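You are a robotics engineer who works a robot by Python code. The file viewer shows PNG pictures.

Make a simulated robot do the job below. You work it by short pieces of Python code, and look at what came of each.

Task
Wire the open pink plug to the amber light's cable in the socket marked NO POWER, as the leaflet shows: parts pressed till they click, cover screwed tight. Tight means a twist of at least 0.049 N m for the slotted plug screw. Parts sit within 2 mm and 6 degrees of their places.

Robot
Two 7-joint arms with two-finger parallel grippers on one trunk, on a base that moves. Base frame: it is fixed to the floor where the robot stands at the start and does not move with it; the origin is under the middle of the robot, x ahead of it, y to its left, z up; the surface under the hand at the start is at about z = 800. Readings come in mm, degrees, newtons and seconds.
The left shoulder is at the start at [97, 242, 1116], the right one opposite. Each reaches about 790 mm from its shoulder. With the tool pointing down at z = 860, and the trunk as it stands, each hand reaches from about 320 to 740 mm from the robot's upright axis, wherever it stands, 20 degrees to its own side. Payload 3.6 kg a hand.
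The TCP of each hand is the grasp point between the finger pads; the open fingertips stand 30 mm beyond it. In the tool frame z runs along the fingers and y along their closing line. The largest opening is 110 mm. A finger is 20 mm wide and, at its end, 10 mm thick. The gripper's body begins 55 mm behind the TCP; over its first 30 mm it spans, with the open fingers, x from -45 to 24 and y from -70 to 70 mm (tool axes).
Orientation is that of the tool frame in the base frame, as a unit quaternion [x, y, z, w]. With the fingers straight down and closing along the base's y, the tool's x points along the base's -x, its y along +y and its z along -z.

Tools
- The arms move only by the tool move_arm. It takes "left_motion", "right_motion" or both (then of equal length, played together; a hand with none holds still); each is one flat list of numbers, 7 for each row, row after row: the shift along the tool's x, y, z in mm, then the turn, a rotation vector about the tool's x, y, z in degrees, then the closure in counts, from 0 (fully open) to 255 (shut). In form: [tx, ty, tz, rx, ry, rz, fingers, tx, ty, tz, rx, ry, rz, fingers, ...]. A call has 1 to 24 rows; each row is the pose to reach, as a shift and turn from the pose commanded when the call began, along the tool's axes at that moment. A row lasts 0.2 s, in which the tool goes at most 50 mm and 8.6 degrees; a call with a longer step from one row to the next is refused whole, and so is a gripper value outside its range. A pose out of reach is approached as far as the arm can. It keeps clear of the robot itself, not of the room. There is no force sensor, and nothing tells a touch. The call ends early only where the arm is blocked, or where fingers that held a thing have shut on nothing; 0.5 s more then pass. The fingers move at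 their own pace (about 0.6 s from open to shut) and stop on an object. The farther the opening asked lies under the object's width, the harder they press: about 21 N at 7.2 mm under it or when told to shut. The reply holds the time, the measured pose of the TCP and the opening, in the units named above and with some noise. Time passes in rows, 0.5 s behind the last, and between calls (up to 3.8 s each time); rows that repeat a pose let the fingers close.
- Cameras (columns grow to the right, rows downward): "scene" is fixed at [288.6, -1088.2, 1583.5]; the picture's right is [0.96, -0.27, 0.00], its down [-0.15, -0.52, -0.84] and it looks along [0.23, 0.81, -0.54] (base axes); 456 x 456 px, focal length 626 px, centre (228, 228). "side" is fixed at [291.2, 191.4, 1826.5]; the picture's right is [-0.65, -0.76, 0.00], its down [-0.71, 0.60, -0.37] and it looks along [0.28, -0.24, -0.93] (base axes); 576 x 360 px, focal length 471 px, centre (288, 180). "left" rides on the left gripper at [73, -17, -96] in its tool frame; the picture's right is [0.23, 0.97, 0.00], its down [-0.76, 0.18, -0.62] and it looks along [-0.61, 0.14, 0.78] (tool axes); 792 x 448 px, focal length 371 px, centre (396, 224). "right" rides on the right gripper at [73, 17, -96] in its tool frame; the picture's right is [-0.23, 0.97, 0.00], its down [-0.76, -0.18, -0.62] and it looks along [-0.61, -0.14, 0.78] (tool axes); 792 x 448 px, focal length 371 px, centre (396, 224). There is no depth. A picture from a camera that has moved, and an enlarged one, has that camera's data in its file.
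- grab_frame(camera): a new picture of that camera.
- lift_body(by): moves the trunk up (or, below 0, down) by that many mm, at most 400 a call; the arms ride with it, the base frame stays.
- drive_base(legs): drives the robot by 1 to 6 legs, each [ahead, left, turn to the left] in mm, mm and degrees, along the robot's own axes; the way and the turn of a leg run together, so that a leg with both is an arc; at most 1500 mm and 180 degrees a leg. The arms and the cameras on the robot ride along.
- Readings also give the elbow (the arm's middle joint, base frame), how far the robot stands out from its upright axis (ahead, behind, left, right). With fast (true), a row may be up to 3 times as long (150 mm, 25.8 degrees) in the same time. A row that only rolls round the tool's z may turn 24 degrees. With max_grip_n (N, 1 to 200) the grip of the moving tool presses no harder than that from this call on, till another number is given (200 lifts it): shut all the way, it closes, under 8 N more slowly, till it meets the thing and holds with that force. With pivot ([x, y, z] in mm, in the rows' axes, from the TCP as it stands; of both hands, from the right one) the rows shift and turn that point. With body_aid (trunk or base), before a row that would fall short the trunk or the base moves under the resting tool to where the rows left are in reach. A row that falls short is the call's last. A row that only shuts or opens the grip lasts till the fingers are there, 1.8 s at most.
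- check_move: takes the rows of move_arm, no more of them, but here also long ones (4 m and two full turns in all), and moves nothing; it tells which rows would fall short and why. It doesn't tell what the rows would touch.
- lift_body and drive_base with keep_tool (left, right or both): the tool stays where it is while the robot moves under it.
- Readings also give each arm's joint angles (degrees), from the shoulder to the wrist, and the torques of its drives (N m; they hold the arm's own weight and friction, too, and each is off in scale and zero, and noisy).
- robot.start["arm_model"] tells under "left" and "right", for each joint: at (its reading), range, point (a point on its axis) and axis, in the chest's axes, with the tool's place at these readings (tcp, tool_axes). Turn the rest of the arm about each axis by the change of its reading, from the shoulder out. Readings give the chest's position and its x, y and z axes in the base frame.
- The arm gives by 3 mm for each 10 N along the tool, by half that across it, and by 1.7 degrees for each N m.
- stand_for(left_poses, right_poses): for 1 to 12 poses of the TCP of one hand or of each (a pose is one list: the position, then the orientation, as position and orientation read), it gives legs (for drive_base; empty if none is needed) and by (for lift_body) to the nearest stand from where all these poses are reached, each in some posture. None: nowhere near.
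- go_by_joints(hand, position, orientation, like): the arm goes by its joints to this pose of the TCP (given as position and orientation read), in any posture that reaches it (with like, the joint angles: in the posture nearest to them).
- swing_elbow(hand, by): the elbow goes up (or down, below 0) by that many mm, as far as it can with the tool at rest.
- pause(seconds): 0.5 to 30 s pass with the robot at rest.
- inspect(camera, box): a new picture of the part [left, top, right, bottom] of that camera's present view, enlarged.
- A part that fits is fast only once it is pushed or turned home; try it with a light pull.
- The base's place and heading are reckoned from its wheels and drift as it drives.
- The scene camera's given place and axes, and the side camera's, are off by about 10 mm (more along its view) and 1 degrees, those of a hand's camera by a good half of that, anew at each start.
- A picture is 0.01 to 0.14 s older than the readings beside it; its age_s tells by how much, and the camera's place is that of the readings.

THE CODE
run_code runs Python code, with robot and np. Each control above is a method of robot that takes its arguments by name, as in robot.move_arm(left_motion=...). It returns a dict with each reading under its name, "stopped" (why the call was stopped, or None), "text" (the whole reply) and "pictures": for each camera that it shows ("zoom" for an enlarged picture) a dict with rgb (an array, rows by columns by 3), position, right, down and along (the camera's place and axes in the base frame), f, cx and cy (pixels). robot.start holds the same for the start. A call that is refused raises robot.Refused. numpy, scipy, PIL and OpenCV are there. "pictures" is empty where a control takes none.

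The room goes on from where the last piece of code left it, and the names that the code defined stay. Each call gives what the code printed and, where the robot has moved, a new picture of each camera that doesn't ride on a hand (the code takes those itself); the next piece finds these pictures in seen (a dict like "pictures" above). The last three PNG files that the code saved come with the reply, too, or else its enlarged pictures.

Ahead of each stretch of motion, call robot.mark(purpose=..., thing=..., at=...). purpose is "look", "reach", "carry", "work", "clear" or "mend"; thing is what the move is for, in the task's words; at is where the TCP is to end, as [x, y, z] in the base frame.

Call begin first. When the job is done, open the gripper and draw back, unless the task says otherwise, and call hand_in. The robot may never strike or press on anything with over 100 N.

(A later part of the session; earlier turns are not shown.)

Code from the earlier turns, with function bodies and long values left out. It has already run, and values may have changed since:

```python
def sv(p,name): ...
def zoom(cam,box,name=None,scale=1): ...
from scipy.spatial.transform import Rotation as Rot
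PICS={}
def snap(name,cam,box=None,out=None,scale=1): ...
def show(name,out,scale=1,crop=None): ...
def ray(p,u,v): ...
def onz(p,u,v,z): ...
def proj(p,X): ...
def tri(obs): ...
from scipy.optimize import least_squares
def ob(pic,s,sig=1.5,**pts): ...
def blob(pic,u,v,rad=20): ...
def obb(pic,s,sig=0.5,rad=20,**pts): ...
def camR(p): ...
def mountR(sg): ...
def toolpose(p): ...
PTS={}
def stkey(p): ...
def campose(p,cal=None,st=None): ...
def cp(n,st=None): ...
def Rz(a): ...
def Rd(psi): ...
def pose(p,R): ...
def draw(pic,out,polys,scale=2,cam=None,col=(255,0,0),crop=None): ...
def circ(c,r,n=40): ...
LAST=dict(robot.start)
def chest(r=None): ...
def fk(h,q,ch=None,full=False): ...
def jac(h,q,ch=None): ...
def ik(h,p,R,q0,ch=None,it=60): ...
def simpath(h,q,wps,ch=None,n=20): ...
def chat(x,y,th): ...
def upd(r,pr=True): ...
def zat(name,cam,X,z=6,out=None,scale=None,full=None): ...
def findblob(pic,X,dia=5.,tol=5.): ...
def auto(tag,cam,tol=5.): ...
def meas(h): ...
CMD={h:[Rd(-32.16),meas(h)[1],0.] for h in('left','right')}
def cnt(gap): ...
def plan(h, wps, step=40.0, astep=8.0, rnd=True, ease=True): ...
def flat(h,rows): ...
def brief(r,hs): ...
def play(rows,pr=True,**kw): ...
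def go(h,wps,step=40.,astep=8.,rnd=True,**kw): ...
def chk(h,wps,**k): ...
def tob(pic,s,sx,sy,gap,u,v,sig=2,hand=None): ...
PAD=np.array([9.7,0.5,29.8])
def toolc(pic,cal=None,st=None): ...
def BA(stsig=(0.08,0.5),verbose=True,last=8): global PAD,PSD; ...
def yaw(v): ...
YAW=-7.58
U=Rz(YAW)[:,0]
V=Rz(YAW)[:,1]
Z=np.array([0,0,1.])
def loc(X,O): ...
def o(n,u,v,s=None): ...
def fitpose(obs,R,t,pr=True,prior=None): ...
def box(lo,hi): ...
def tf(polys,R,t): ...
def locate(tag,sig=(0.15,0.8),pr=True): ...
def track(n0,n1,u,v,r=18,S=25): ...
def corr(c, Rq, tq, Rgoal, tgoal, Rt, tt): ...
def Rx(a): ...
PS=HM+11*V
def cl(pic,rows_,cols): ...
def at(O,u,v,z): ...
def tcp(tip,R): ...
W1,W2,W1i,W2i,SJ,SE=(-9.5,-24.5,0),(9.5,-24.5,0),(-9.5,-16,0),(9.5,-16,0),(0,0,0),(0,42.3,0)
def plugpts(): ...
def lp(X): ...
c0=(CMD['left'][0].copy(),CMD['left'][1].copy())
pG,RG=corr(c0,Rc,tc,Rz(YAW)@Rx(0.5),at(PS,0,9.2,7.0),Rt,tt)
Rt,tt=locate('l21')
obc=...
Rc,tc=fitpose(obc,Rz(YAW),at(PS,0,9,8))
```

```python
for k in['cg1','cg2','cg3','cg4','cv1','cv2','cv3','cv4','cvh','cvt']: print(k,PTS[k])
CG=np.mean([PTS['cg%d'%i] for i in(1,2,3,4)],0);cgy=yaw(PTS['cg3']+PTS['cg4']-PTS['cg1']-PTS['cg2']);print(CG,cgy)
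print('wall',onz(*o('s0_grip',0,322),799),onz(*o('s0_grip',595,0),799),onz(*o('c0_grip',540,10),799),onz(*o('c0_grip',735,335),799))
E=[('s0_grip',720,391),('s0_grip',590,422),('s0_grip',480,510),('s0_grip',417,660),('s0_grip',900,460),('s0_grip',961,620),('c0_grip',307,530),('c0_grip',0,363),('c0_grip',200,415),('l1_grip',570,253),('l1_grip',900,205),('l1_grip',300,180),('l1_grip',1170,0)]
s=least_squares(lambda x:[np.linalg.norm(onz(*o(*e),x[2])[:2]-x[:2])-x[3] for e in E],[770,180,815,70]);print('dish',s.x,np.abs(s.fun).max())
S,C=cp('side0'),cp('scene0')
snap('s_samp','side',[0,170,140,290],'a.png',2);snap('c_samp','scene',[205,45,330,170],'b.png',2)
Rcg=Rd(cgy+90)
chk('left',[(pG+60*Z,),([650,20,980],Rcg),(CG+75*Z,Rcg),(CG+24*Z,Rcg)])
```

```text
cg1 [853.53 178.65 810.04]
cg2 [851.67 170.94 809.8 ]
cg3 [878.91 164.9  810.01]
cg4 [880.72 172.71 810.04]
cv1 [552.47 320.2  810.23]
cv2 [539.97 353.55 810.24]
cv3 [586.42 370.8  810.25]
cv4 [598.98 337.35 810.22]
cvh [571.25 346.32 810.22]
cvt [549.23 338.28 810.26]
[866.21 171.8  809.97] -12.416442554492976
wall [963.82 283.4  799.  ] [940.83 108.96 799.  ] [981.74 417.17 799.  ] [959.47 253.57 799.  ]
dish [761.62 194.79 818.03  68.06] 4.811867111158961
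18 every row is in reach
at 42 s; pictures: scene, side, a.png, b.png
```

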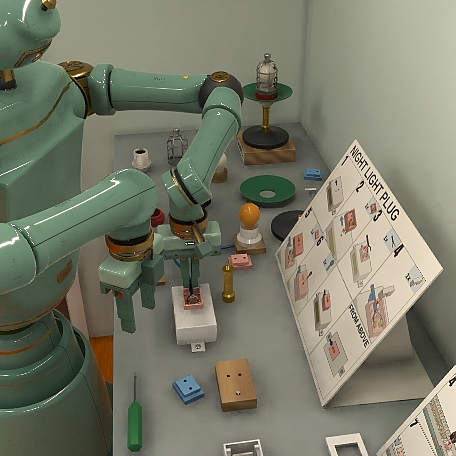

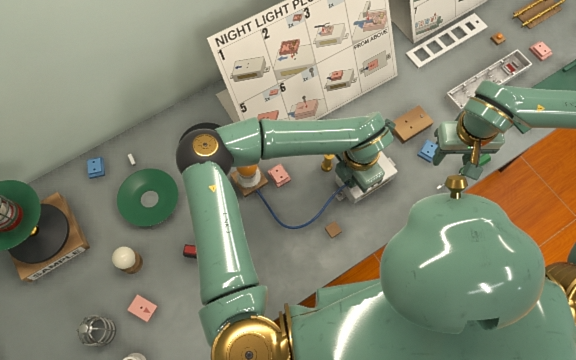

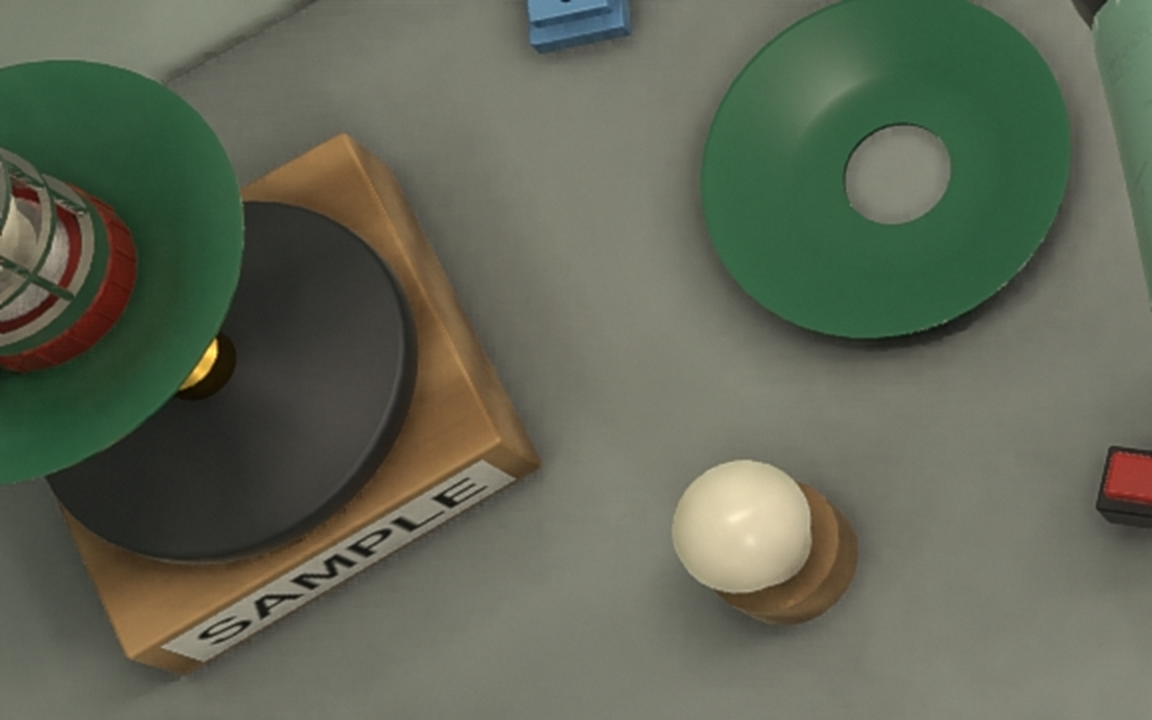

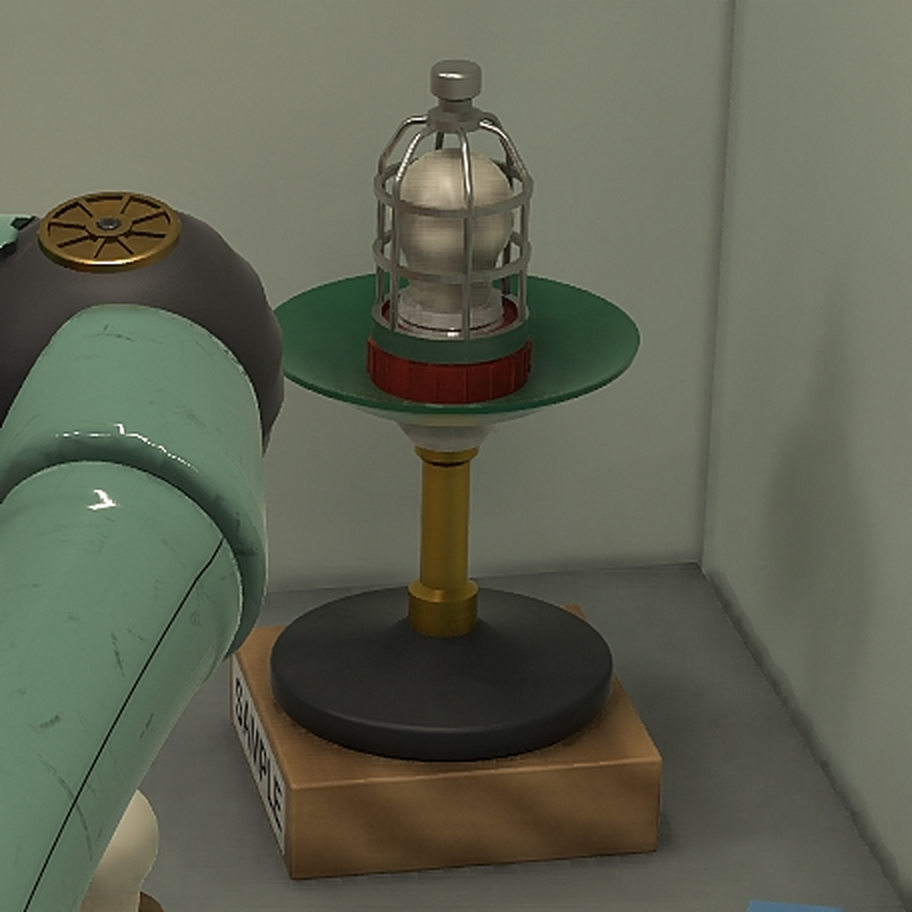

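```python
robot.mark(purpose="clear",thing="amber light's cable",at=(pG+60*Z).tolist())
r=play({'left':[(pG+0.3*Z,RG,cnt(20))]},pr=False)
robot.mark(purpose="reach",thing="white cord grip",at=(CG+24*Z).tolist())
r=go('left',[(pG+55*Z+5*V,RG,cnt(20)),([530,-70,972],None,cnt(36)),([720,95,965],Rcg),([845,172,890],),([850,173,868],)])
auto('l24','left');locate('l24');show('l24','a.png')
zat('l24_p','left',CG+[-10,5,0],3,'b.png');zat('c24','scene',CG+[0,0,110],2.6,'c.png');
```

```text
left t 47.5 pos [849.  174.2 869.2] dp [-1.   1.2  1.2] drot [-0.07  0.09  0.24] gap 36.0 
  q [108.1, 59.7, -110.0, 70.9, -109.3, 91.6, -87.5] tau [20.36, -0.67, 5.8, 0.37, -0.07, -0.07, -0.02] elbow [619.5, 338.1, 1124.2] chest [186.9, 24.6, 1118.5]
  ! left joints allow a turn about the tool's z of: [80.0, -260.0]
l24 {'cvh': 1.3}
l24 ['cvh'] st [ 0.08  0.05 -0.05  0.04  0.26  0.34] maxres 0.1 tcp [849.32 173.36 868.08] -cmd [-0.68  0.36  0.08] [0.09 0.26 0.21]
at 48 s; pictures: scene, side, a.png, b.png, c.png
```

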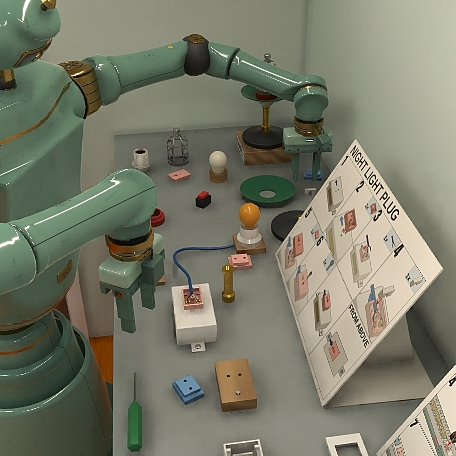

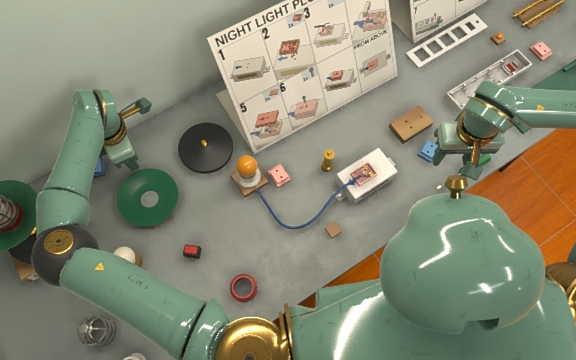

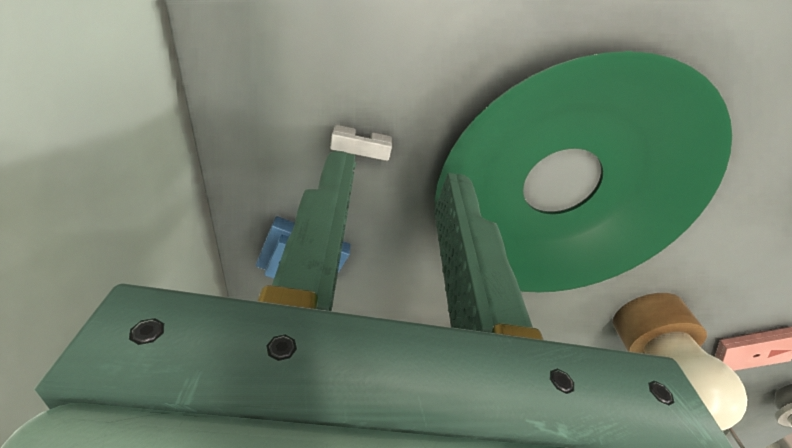

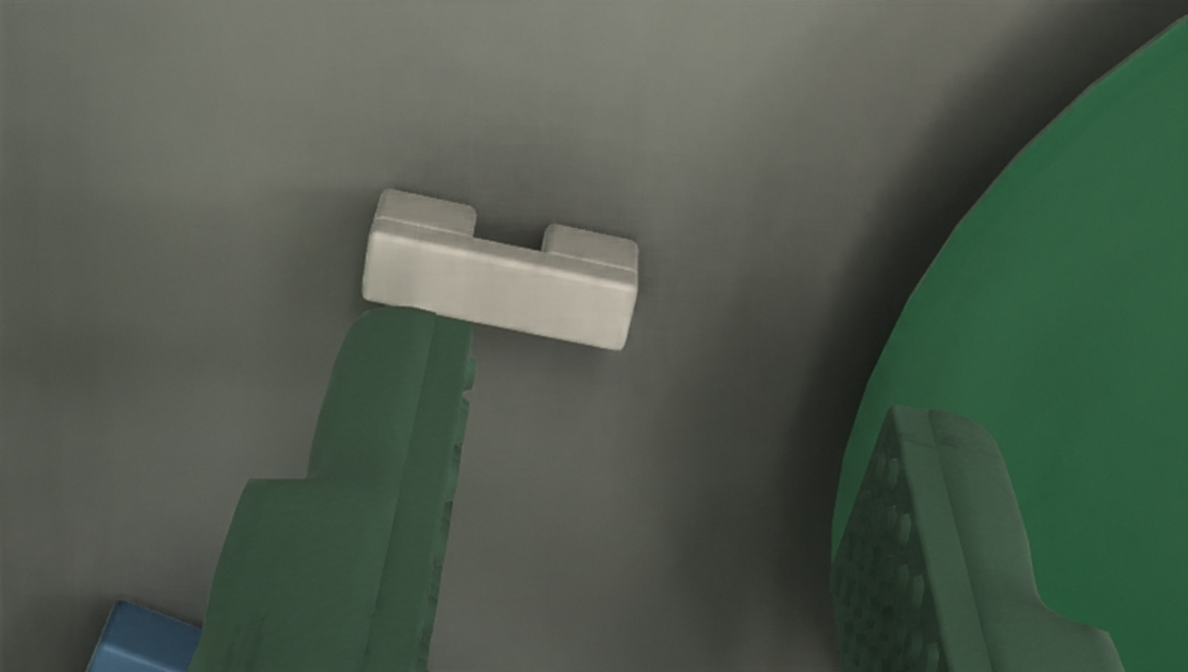

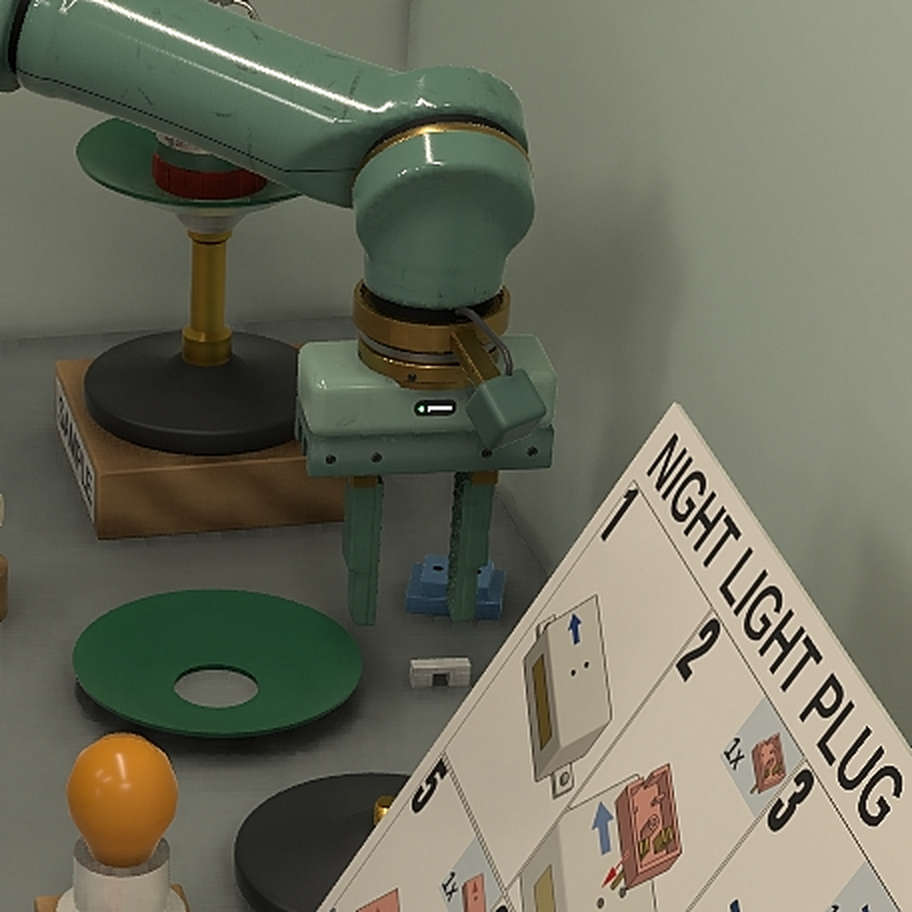

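```python
zat('c24b','scene',CG+[-10,0,15],6,'a.png');zat('s24_p','side',PS+[0,20,5],6,'b.png')
ob('l24_p',1.5,1.5,cg1=(623,351),cg2=(638,286),cg3=(370,232),cg4=(361,299));tob('l24_p',1.5,1,-1,36,473,322,1.5);tob('l24_p',1.5,1,1,36,892,403,1.5)
```

```text
at 48 s; pictures: a.png, b.png
```

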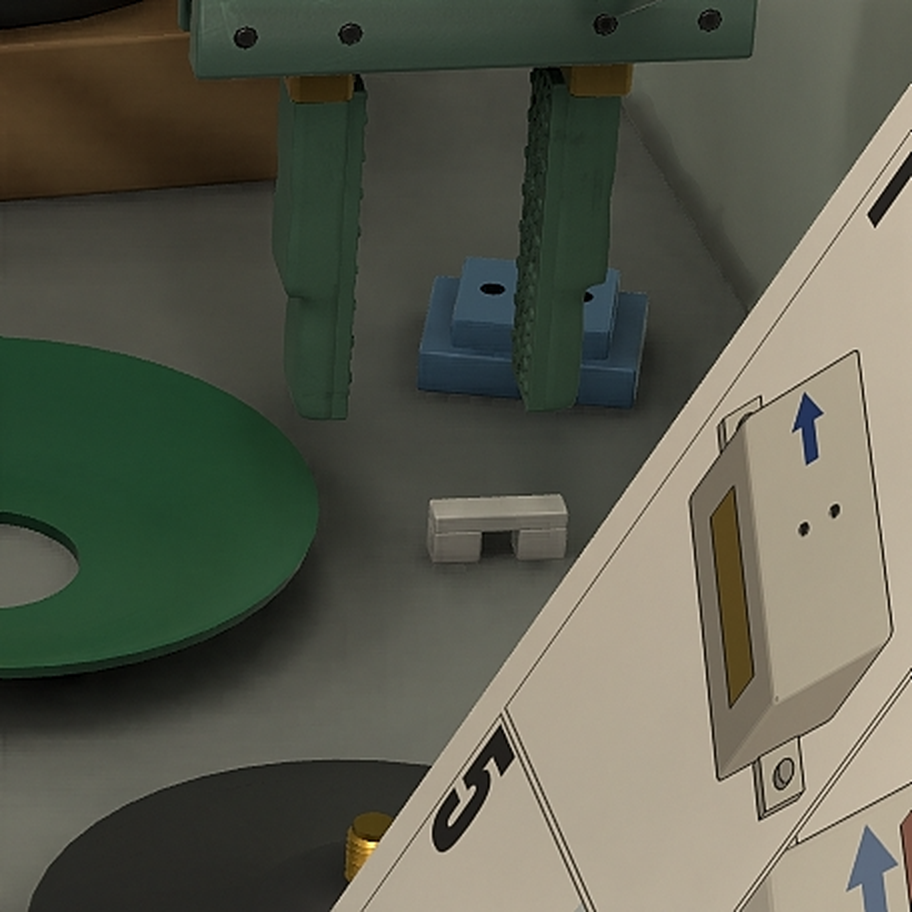

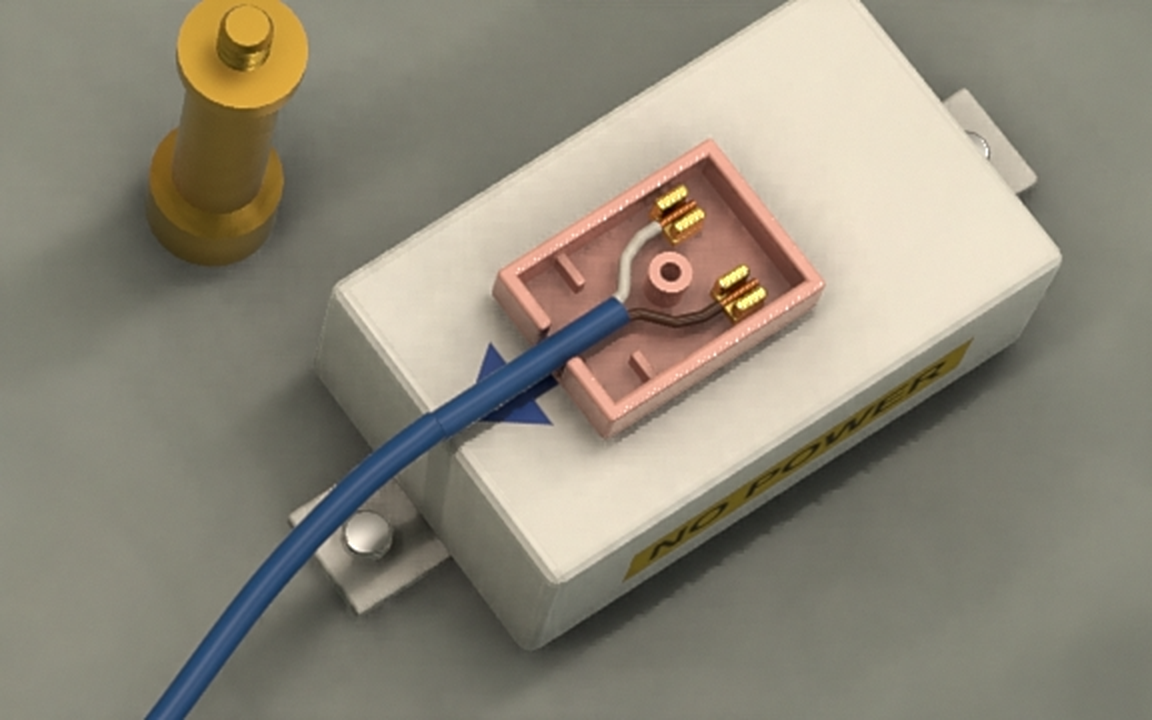

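```python
tob('c24b',2,1,1,36,347,418,1,'l24');tob('c24b',2,1,-1,36,527,411,1,'l24')
BA(stsig=(0.13,0.8),last=4);HM=(PTS['h1']+PTS['h2'])/2;PS=HM+11*V
print([(k,loc(PTS[k],PS)) for k in('boss2','i1','i4','o2','o3')]);plugpts()
CG=np.mean([PTS['cg%d'%i] for i in(1,2,3,4)],0);cgy=yaw(PTS['cg3']+PTS['cg4']-PTS['cg1']-PTS['cg2']);print(CG,cgy,np.linalg.norm(PTS['cg3']-PTS['cg2']))
Rt,tt=toolc('l24');off=CMD['left'][1]-tt;dR=Rt@CMD['left'][0].T;print(off,np.degrees(Rot.from_matrix(dR).as_rotvec()))
print('dish',[(Rz(cgy).T@(onz(*o('l24_p',*uv),819)-CG)).round(1) for uv in[(835,520),(870,375),(910,297),(960,220)]])
Rcg=Rd(cgy+90-0.2);pg=CG+(30-6.5)*Z+off
rows=plan('left',[(pg+20*Z,Rcg),(pg,)],step=14);rows+=[(pg,Rcg,255)]
robot.mark(purpose="reach",thing="white cord grip",at=pg.tolist())
r=play({'left':rows})
auto('l25','left');locate('l25');snap('l25_p','left',[290,100,510,224],'a.png',1.5);zat('c25','scene',CG+[-10,0,15],6,'b.png');
```

```text
cost 163.60662618319418 580 pad [ 9.73  0.87 29.78]
scene [ -0.52  -0.22   0.65   8.28 -12.48   5.1 ] sd [0.05 0.06 0.06 1.31 1.02 1.28]
side [-0.16  0.45  0.23 -2.14  3.54  6.41] sd [0.12 0.07 0.05 1.29 2.29 1.01]
left [-0.07 -0.27  0.51  0.16 -3.45 -7.44] sd [0.1  0.08 0.06 0.23 0.3  0.27]
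right [-0.41 -0.07  0.35 -9.54 -1.18 10.7 ] sd [0.08 0.06 0.05 0.18 0.21 0.19]
r20_bu1 [ 0.05 -0.05 -0.01  0.33  0.38  0.03] tcp shift [0.39 0.44 0.03]
l21_p [-0.07  0.03  0.02 -0.62 -1.34 -0.08] tcp shift [-0.72 -1.48 -0.18]
r21_bu1 [ 0.02 -0.06 -0.    0.3   0.46 -0.14] tcp shift [ 0.38  0.49 -0.12]
l24_cvh [ 0.04 -0.02 -0.03  0.31  0.25  0.92] tcp shift [0.38 0.32 0.98]
tool [ 0.25 -0.03 -0.22 -0.14 -0.27 -0.03 -0.44  0.28  0.57  0.2   0.42 -0.14 -0.35  0.11 -0.37  0.19 -0.6   0.08 -0.81  0.35  0.35  0.14 -0.09  0.56  0.13  0.41
 -0.63 -0.26  0.09 -0.45 -0.09  0.2   0.81 -1.38  0.13 -0.08  0.14 -0.56 -0.08  0.19 -0.15 -0.04 -0.4   0.38  0.85 -0.25  0.11  0.52 -0.08 -0.44 -0.19 -0.15
 -0.38  0.32 -0.76  0.55  0.66  0.31]
[('boss2', array([ 0.01, -2.07, 11.17])), ('i1', array([-15.04, -22.08,  10.97])), ('i4', array([ 15.09, -22.2 ,  11.77])), ('o2', array([-18.01,  24.64,  10.63])), ('o3', array([17.8 , 26.92,  6.33]))]
[866.27 171.9  809.74] -12.371797364843065 27.915848989438842
[ 0.32 -0.29 -0.61] [0.06 0.19 0.23]
dish [array([-39.8,  14.1,   9.3]), array([-38.2,  -3.9,   9.3]), array([-39.4, -13.2,   9.3]), array([-41.5, -21.9,   9.3])]
left t 49.4 pos [865.4 171.8 834.7] dp [-1.19  0.19  2.07] drot [ 0.02  0.16 -0.09] gap 27.4 
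  q [102.1, 55.4, -108.8, 62.1, -106.3, 87.2, -90.6] tau [21.2, 0.86, 5.39, 0.49, -0.02, -0.06, -0.07] elbow [628.6, 316.0, 1102.5] chest [186.9, 24.7, 1118.5]
  ! left joints allow a turn about the tool's z of: [80.0, -270.0]
l25 {}
l25 [] st [0. 0. 0. 0. 0. 0.] maxres None tcp [865.6  171.06 833.59] -cmd [-0.98 -0.55  0.96] [ 0.06  0.3  -0.08]
at 49 s; pictures: scene, side, a.png, b.png
```

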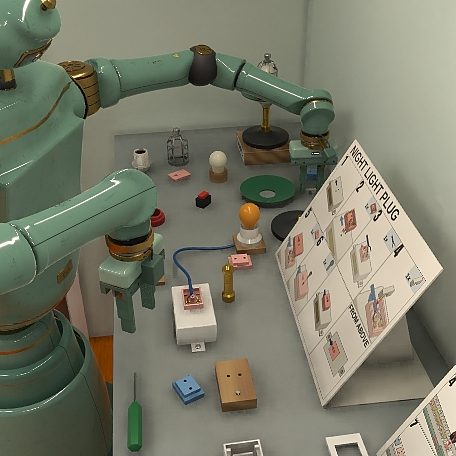

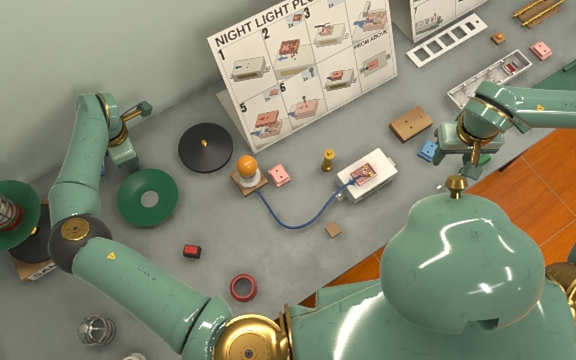

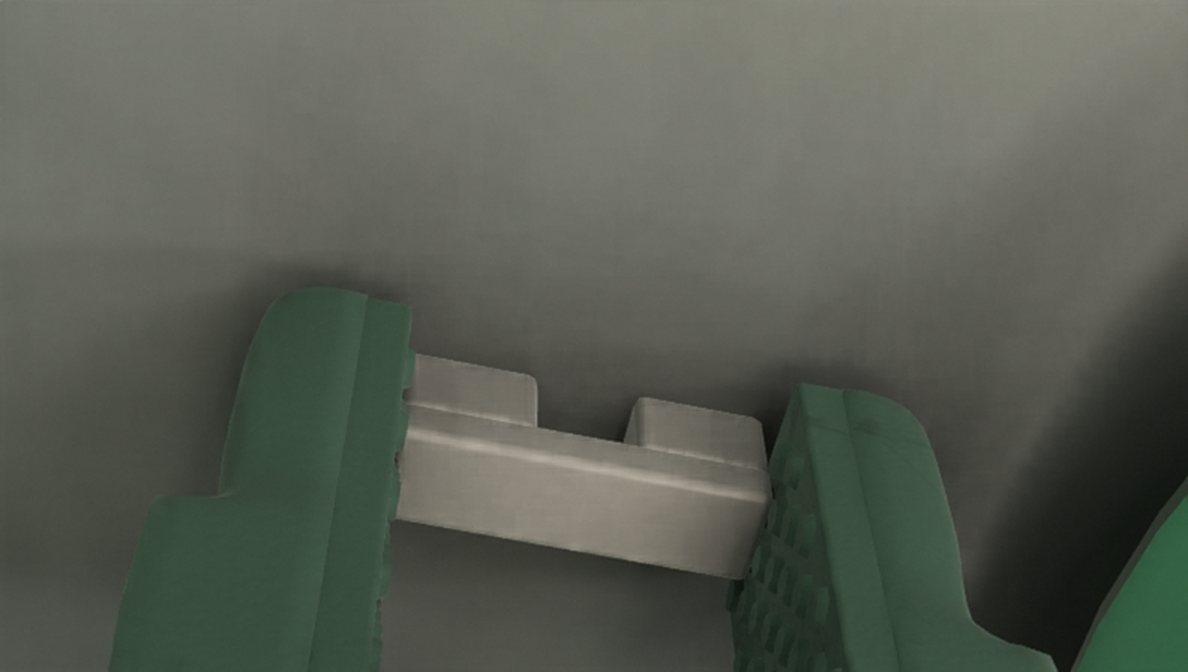

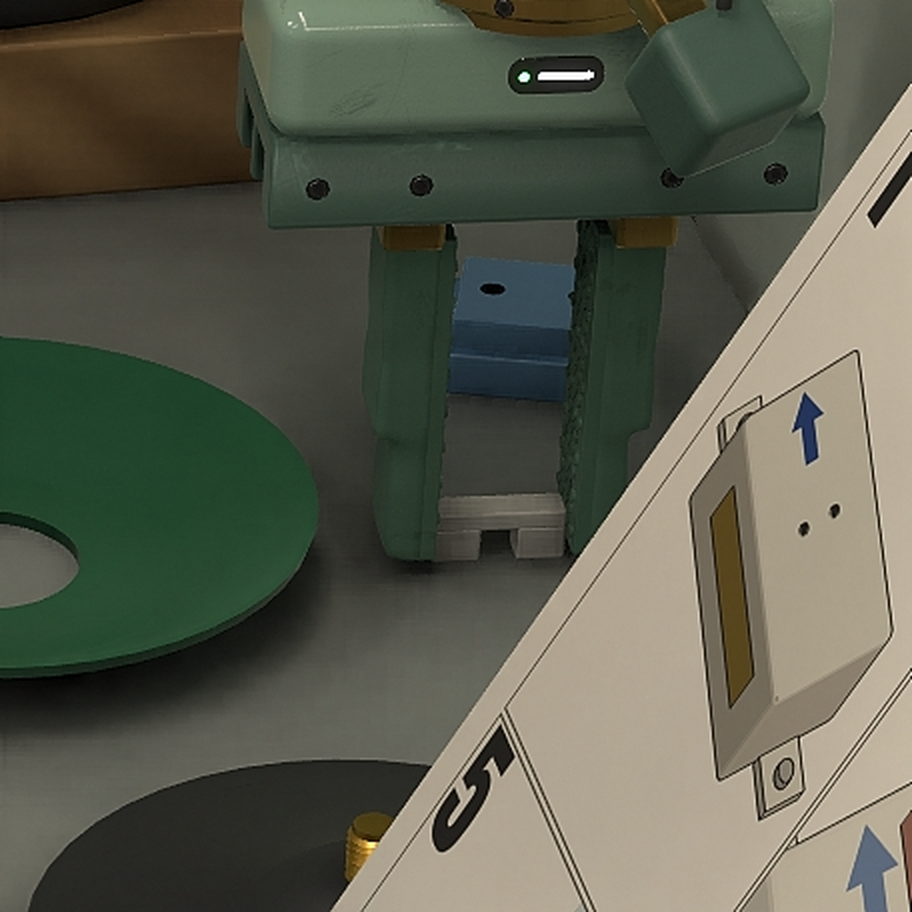

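```python
goalp=at(PS,0,17.2,11+30+0.3)+np.array([-0.5,-1.6,0.3])
robot.mark(purpose="carry",thing="white cord grip",at=goalp.tolist())
r=go('left',[(pg+36*Z+[-2,0,0],)],step=18)
snap('l26_p','left',[290,100,510,224]);d=track('l25_p','l26_p',440,300,r=25,S=15);print(d)
if np.linalg.norm(d[0])<1.5 and LAST['left_finger_gap']>26:
    r=go('left',[([835,165,905],),([700,70,965],),([540,-95,962],Rd(YAW+90-0.15)),(goalp+40*Z,),(goalp+10*Z,)],step=36)
    auto('l27','left');snap('l27_p','left',[260,50,560,220],'a.png',1.5);zat('c27','scene',PS+10*Z,6,'b.png');auto('r27','right');zat('r27_p','right',PS+12*Z+10*V,4,'c.png');
```

```text
left t 50.5 pos [864.9 172.1 869.5] dp [0.31 0.49 0.87] drot [-0.05  0.25 -0.02] gap 27.4 
  q [107.1, 57.0, -109.5, 65.0, -108.2, 92.1, -91.4] tau [19.92, -1.52, 5.25, 0.15, 0.02, -0.01, -0.12] elbow [625.3, 324.9, 1121.3] chest [186.8, 24.7, 1118.5]
  ! left joints allow a turn about the tool's z of: [80.0, -270.0]
(array([-0.33, -0.52]), np.float32(0.805861))
left t 55.1 pos [ 478.4 -183.4  895.2] dp [-0.1  -0.45  2.77] drot [0.   0.   0.03] gap 27.4 
  q [105.5, 9.2, -99.0, 100.0, -118.0, 97.3, -4.8] tau [21.34, 0.9, 6.58, 1.07, -0.03, -0.05, -0.1] elbow [605.4, 71.4, 1129.9] chest [185.9, 26.0, 1119.2]
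  ! left joints allow a turn about the tool's z of: [170.0, -200.0]
l27 {'pk1': 0.5, 'pk2': 0.5}
r27 {'bu1': 0.4, 'bu2': 0.3, 'bh1': 0.4, 'bh2': 0.4}
at 55 s; pictures: scene, side, a.png, b.png, c.png
```

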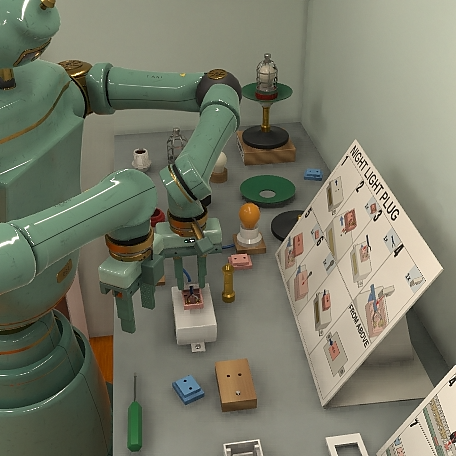

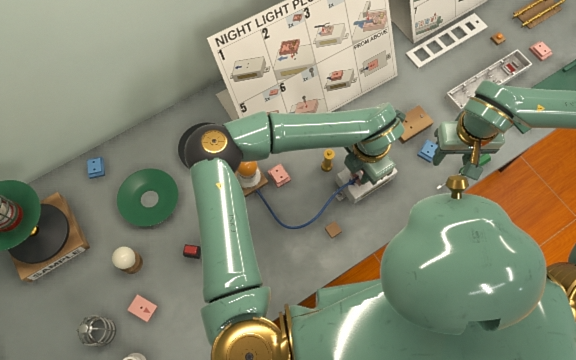

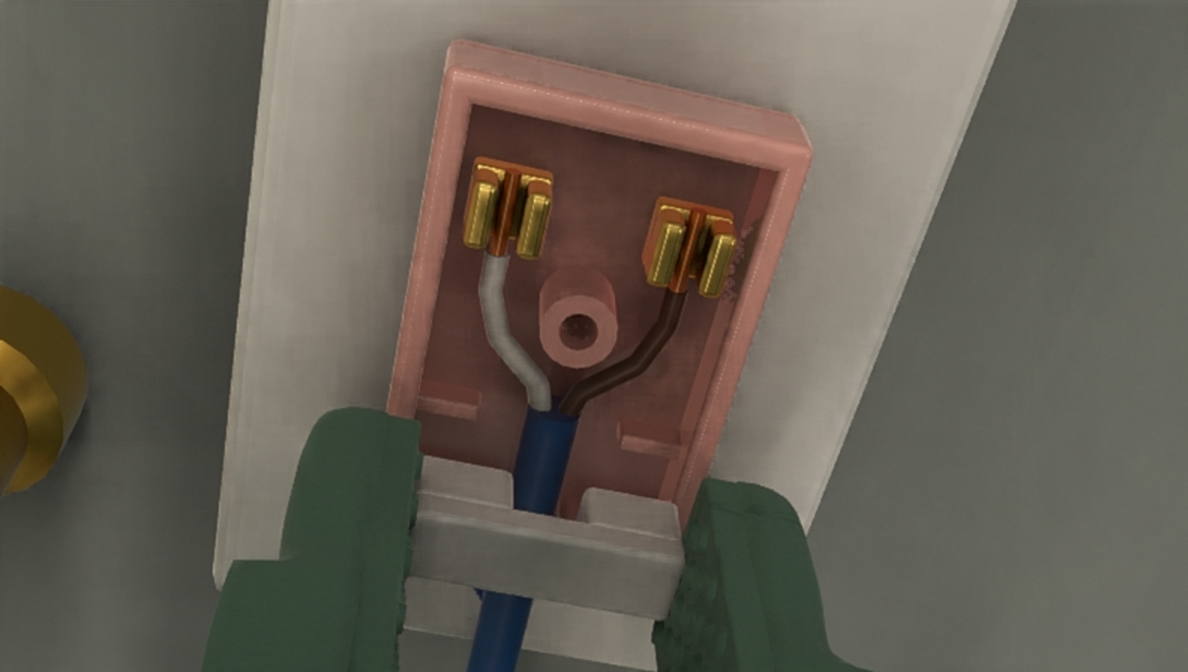

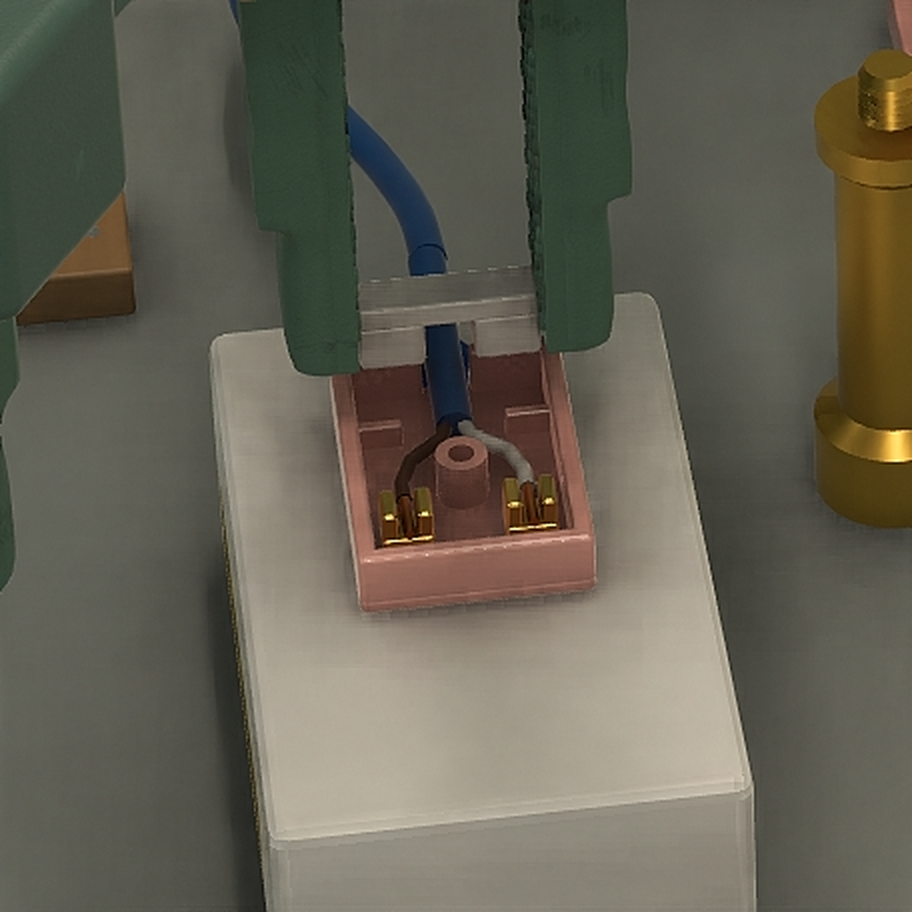

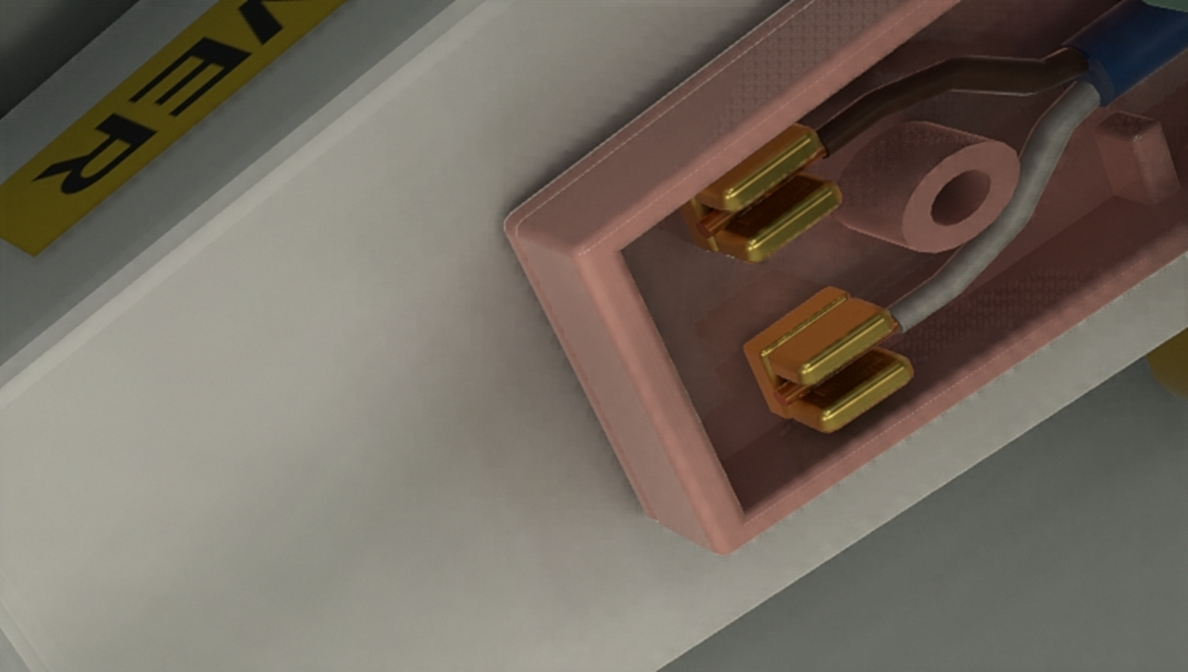

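```python
ob('l27_p',1.5,1,boss2=(578,332));ob('l27_p',1.5,2,i1=(780,172),i4=(471,102));Rt,tt=locate('l27')
og=[('l27_p',(3.8,-4,0.1),513,473),('l27_p',(-3.8,-4,0.1),586,487),('l27_p',(-14,-4,0.1),677,504),('l27_p',(-14,4,10.8),664,620),('l27_p',(-14,-4,10.8),682,564),('l27_p',(3.8,-4,7),513,509),('l27_p',(-3.8,-4,7),590,523),
('c27',(-3.8,-4,0.1),425,363),('c27',(3.8,-4,0.1),476,358),('c27',(-3.8,-4,7),425,324),('c27',(3.8,-4,7),476,320),('c27',(13.6,4,10.8),532,264),('c27',(-13.6,4,10.8),358,281)]
Rk,tk=fitpose(og,Rz(YAW),at(PS,0,17,18),prior=np.array([.15,.1,0,0,0,0]))
print(loc(tk,PS),np.degrees(Rot.from_matrix(Rz(YAW).T@Rk).as_rotvec()),'tip in part',Rk.T@(tt+Rt@[0,0,30]-tk),'tip',loc(tt+Rt@[0,0,30],PS))
print('scene check',[proj(cp('c27'),tt+Rt@[PAD[0],s*(13.7+PAD[1]),PAD[2]])*2 for s in(-1,1)],proj(cp('c27'),PTS['boss2'])*2)
print('ribs',loc(onz(*o('l27_p',478,420),PS[2]+6.5),PS),loc(onz(*o('l27_p',620,448),PS[2]+6.5),PS))
```

```text
l27 ['pk1', 'pk2', 'boss2', 'i1', 'i4'] st [-0.01  0.01  0.08 -0.19 -0.47  0.05] maxres 0.4 tcp [ 478.8  -183.49  893.23] -cmd [ 0.3  -0.54  0.8 ] [-0.09  0.01 -0.02]
res mm [ 0.05 -0.07 -0.13 -0.09  0.22  0.05  0.02  0.52  0.36 -0.13 -0.13 -0.05 -0.45 -0.04  0.35 -0.21  0.05 -0.16  0.09  0.29 -0.18  0.19 -0.04  0.08 -0.27  0.01
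 -0.19  0.08  0.   -0.   -0.    0.  ]
[ 0.24 14.9  19.07] [-1.35  0.58  0.07] tip in part [-0.19  0.02  3.33] tip [ 0.08 15.   22.4 ]
scene check [array([547.7 , 355.51]), array([358.61, 374.67])] [461.01 453.91]
ribs [ 7.88 12.52  6.5 ] [-8.37 12.57  6.5 ]
at 55 s; pictures: none, as the robot has not moved
```

```python
c0=(CMD['left'][0].copy(),CMD['left'][1].copy())
pG=c0[1]+(17.25-14.93)*V-0.1*U+(11.25-22.4)*Z;RG=c0[0]
robot.mark(purpose="carry",thing="white cord grip",at=pG.tolist())
r=play({'left':[(pG+h*Z,RG,255) for h in(9,6,3,1,0)]})
snap('l28','left');snap('l28_p','left',[260,50,560,220],'a.png',1.5);zat('c28','scene',PS+10*Z,6,'b.png');zat('s28','side',PS+12*Z+10*V,6,'c.png');
```

```text
left t 56.4 pos [ 478.  -180.7  881.9] dp [-0.71 -0.06  0.62] drot [-0.15  0.17  0.03] gap 27.4 
  q [104.2, 9.7, -99.8, 100.7, -119.0, 96.2, -4.0] tau [19.35, 1.71, 6.09, 0.87, -0.01, 0.08, -0.1] elbow [608.3, 73.7, 1122.5] chest [185.7, 25.9, 1119.2]
  ! left joints allow a turn about the tool's z of: [170.0, -200.0]
at 56 s; pictures: scene, side, a.png, b.png, c.png
```

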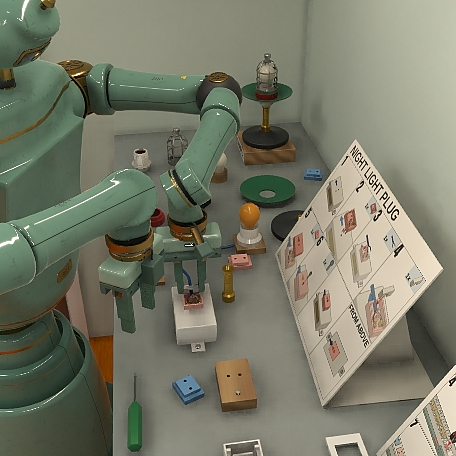

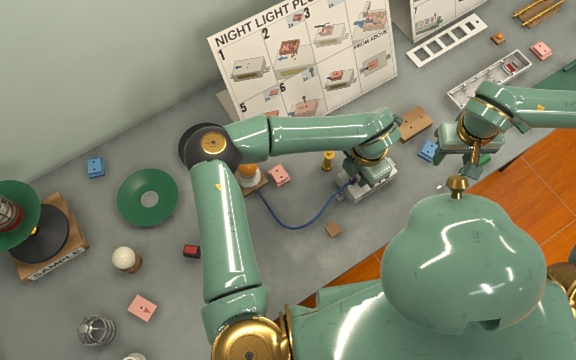

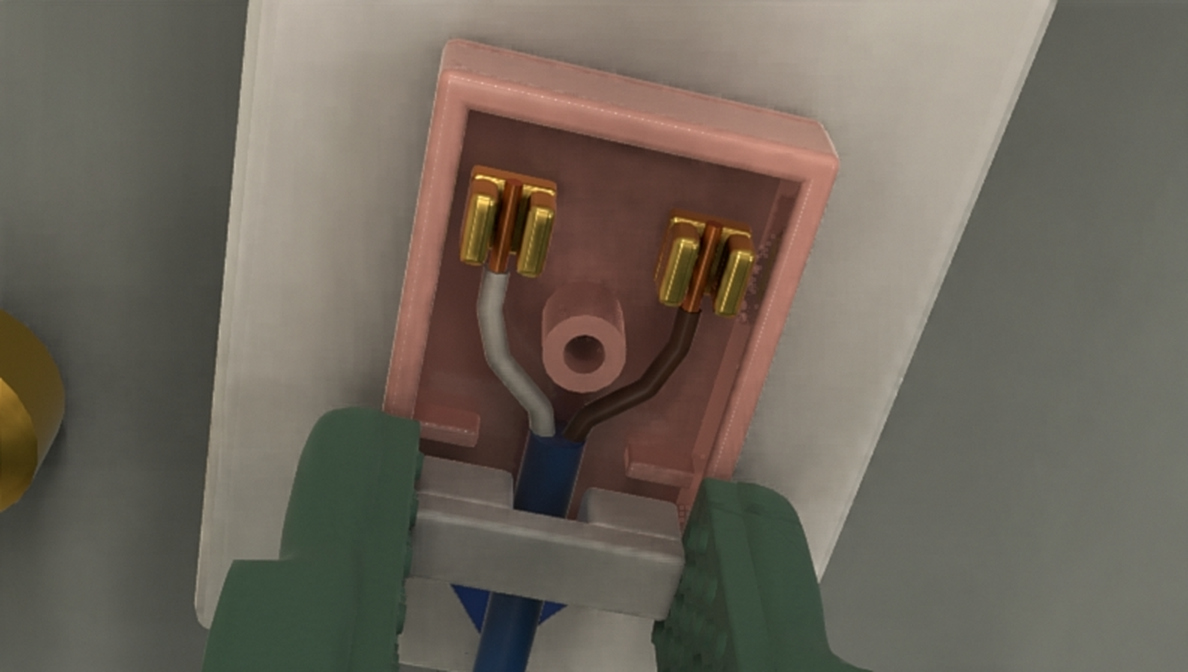

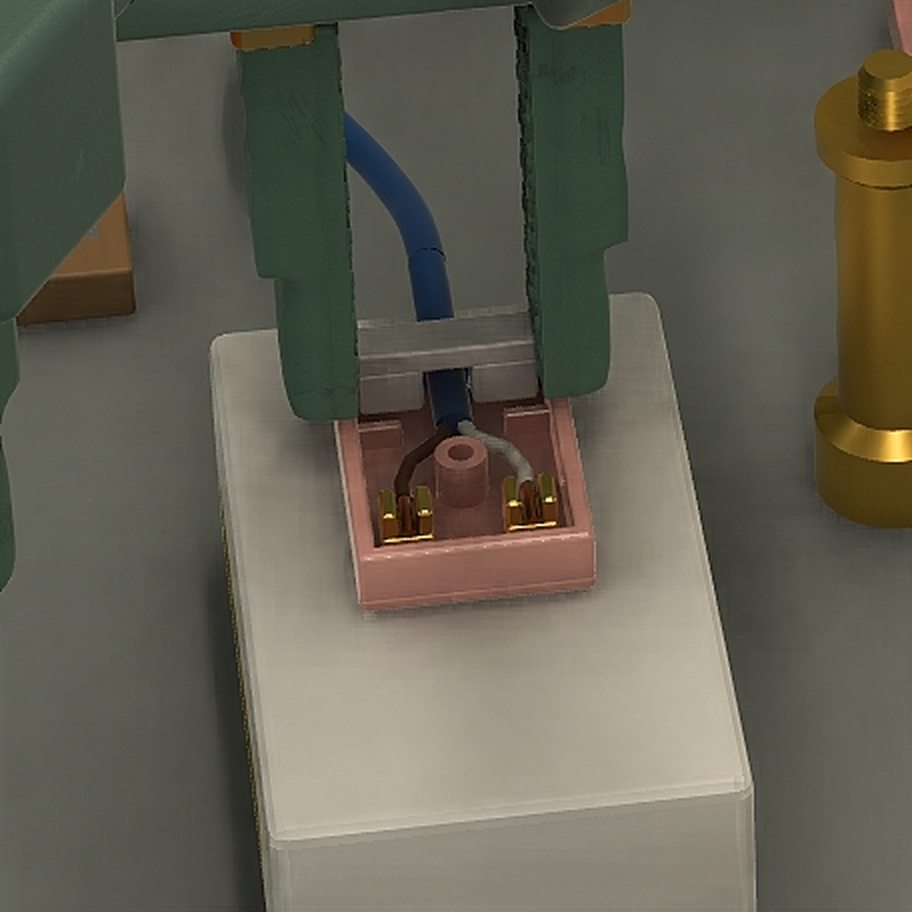

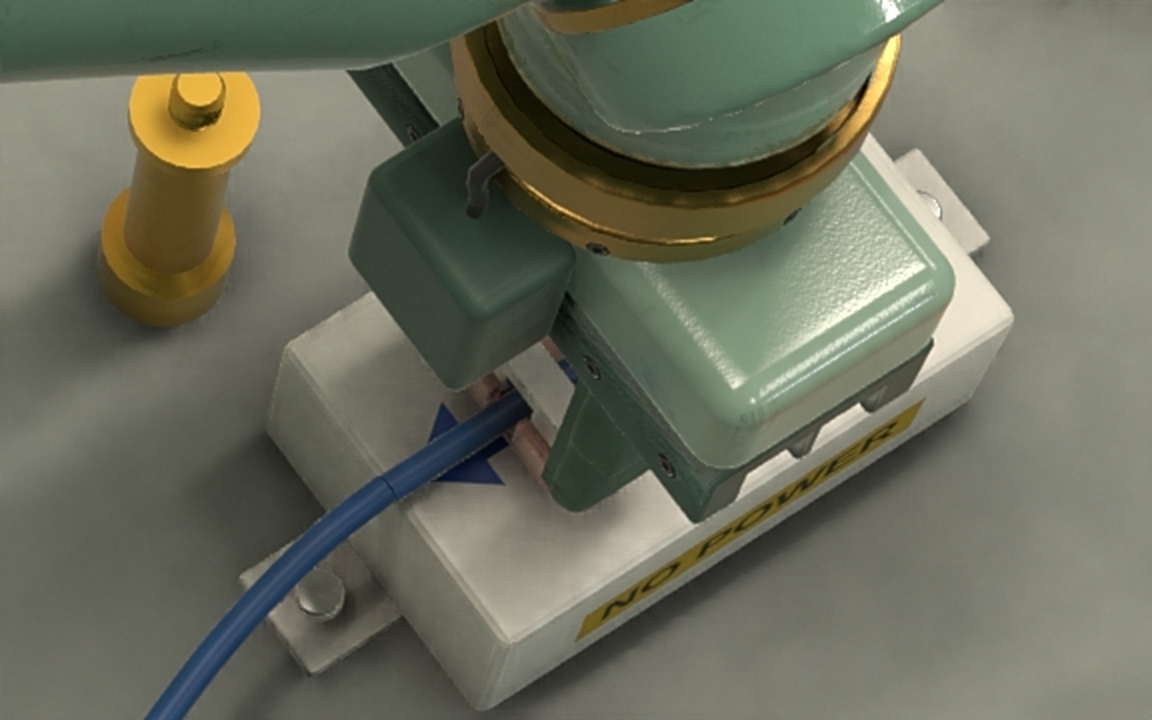

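```python
ob('l28_p',1.5,1,boss2=(584,354));ob('l28_p',1.5,2,i1=(802,183),i4=(467,109));auto('l28','left');Rt,tt=locate('l28');e=loc(tt+Rt@[0,0,30],PS);print('tip',e)
assert abs(e[0])<0.8 and abs(e[1]-17.25)<0.7
robot.mark(purpose="work",thing="white cord grip",at=(pG+3*Z).tolist())
r=play({'left':[(pG+0.4*Z,RG,255),(pG+0.4*Z,RG,cnt(35)),(pG+10.5*Z,RG,cnt(35))]})
snap('l29','left');snap('l29_p','left',[260,50,560,220],'a.png',1.5);zat('c29','scene',PS+10*Z,6,'b.png');zat('s29','side',PS+12*Z+10*V,6,'c.png');
```

```text
l28 {'boss2': 0.5}
l28 ['boss2', 'i1', 'i4', 'boss2'] st [ 0.04 -0.04  0.01  0.46 -0.46  0.96] maxres 2.9 tcp [ 478.86 -180.61  883.19] -cmd [0.16 0.03 1.91] [-0.06 -0.01 -0.16]
tip [-0.22 17.89 12.36]
left t 57.4 pos [ 477.6 -180.8  893.1] dp [-1.11 -0.16  1.32] drot [-0.15  0.17  0.03] gap 35.3 
  q [105.4, 9.9, -99.1, 101.0, -118.1, 97.0, -4.4] tau [21.2, 0.74, 6.83, 1.29, 0.02, -0.05, -0.11] elbow [606.1, 73.8, 1125.5] chest [185.9, 25.9, 1119.2]
  ! left joints allow a turn about the tool's z of: [170.0, -200.0]
at 57 s; pictures: scene, side, a.png, b.png, c.png
```

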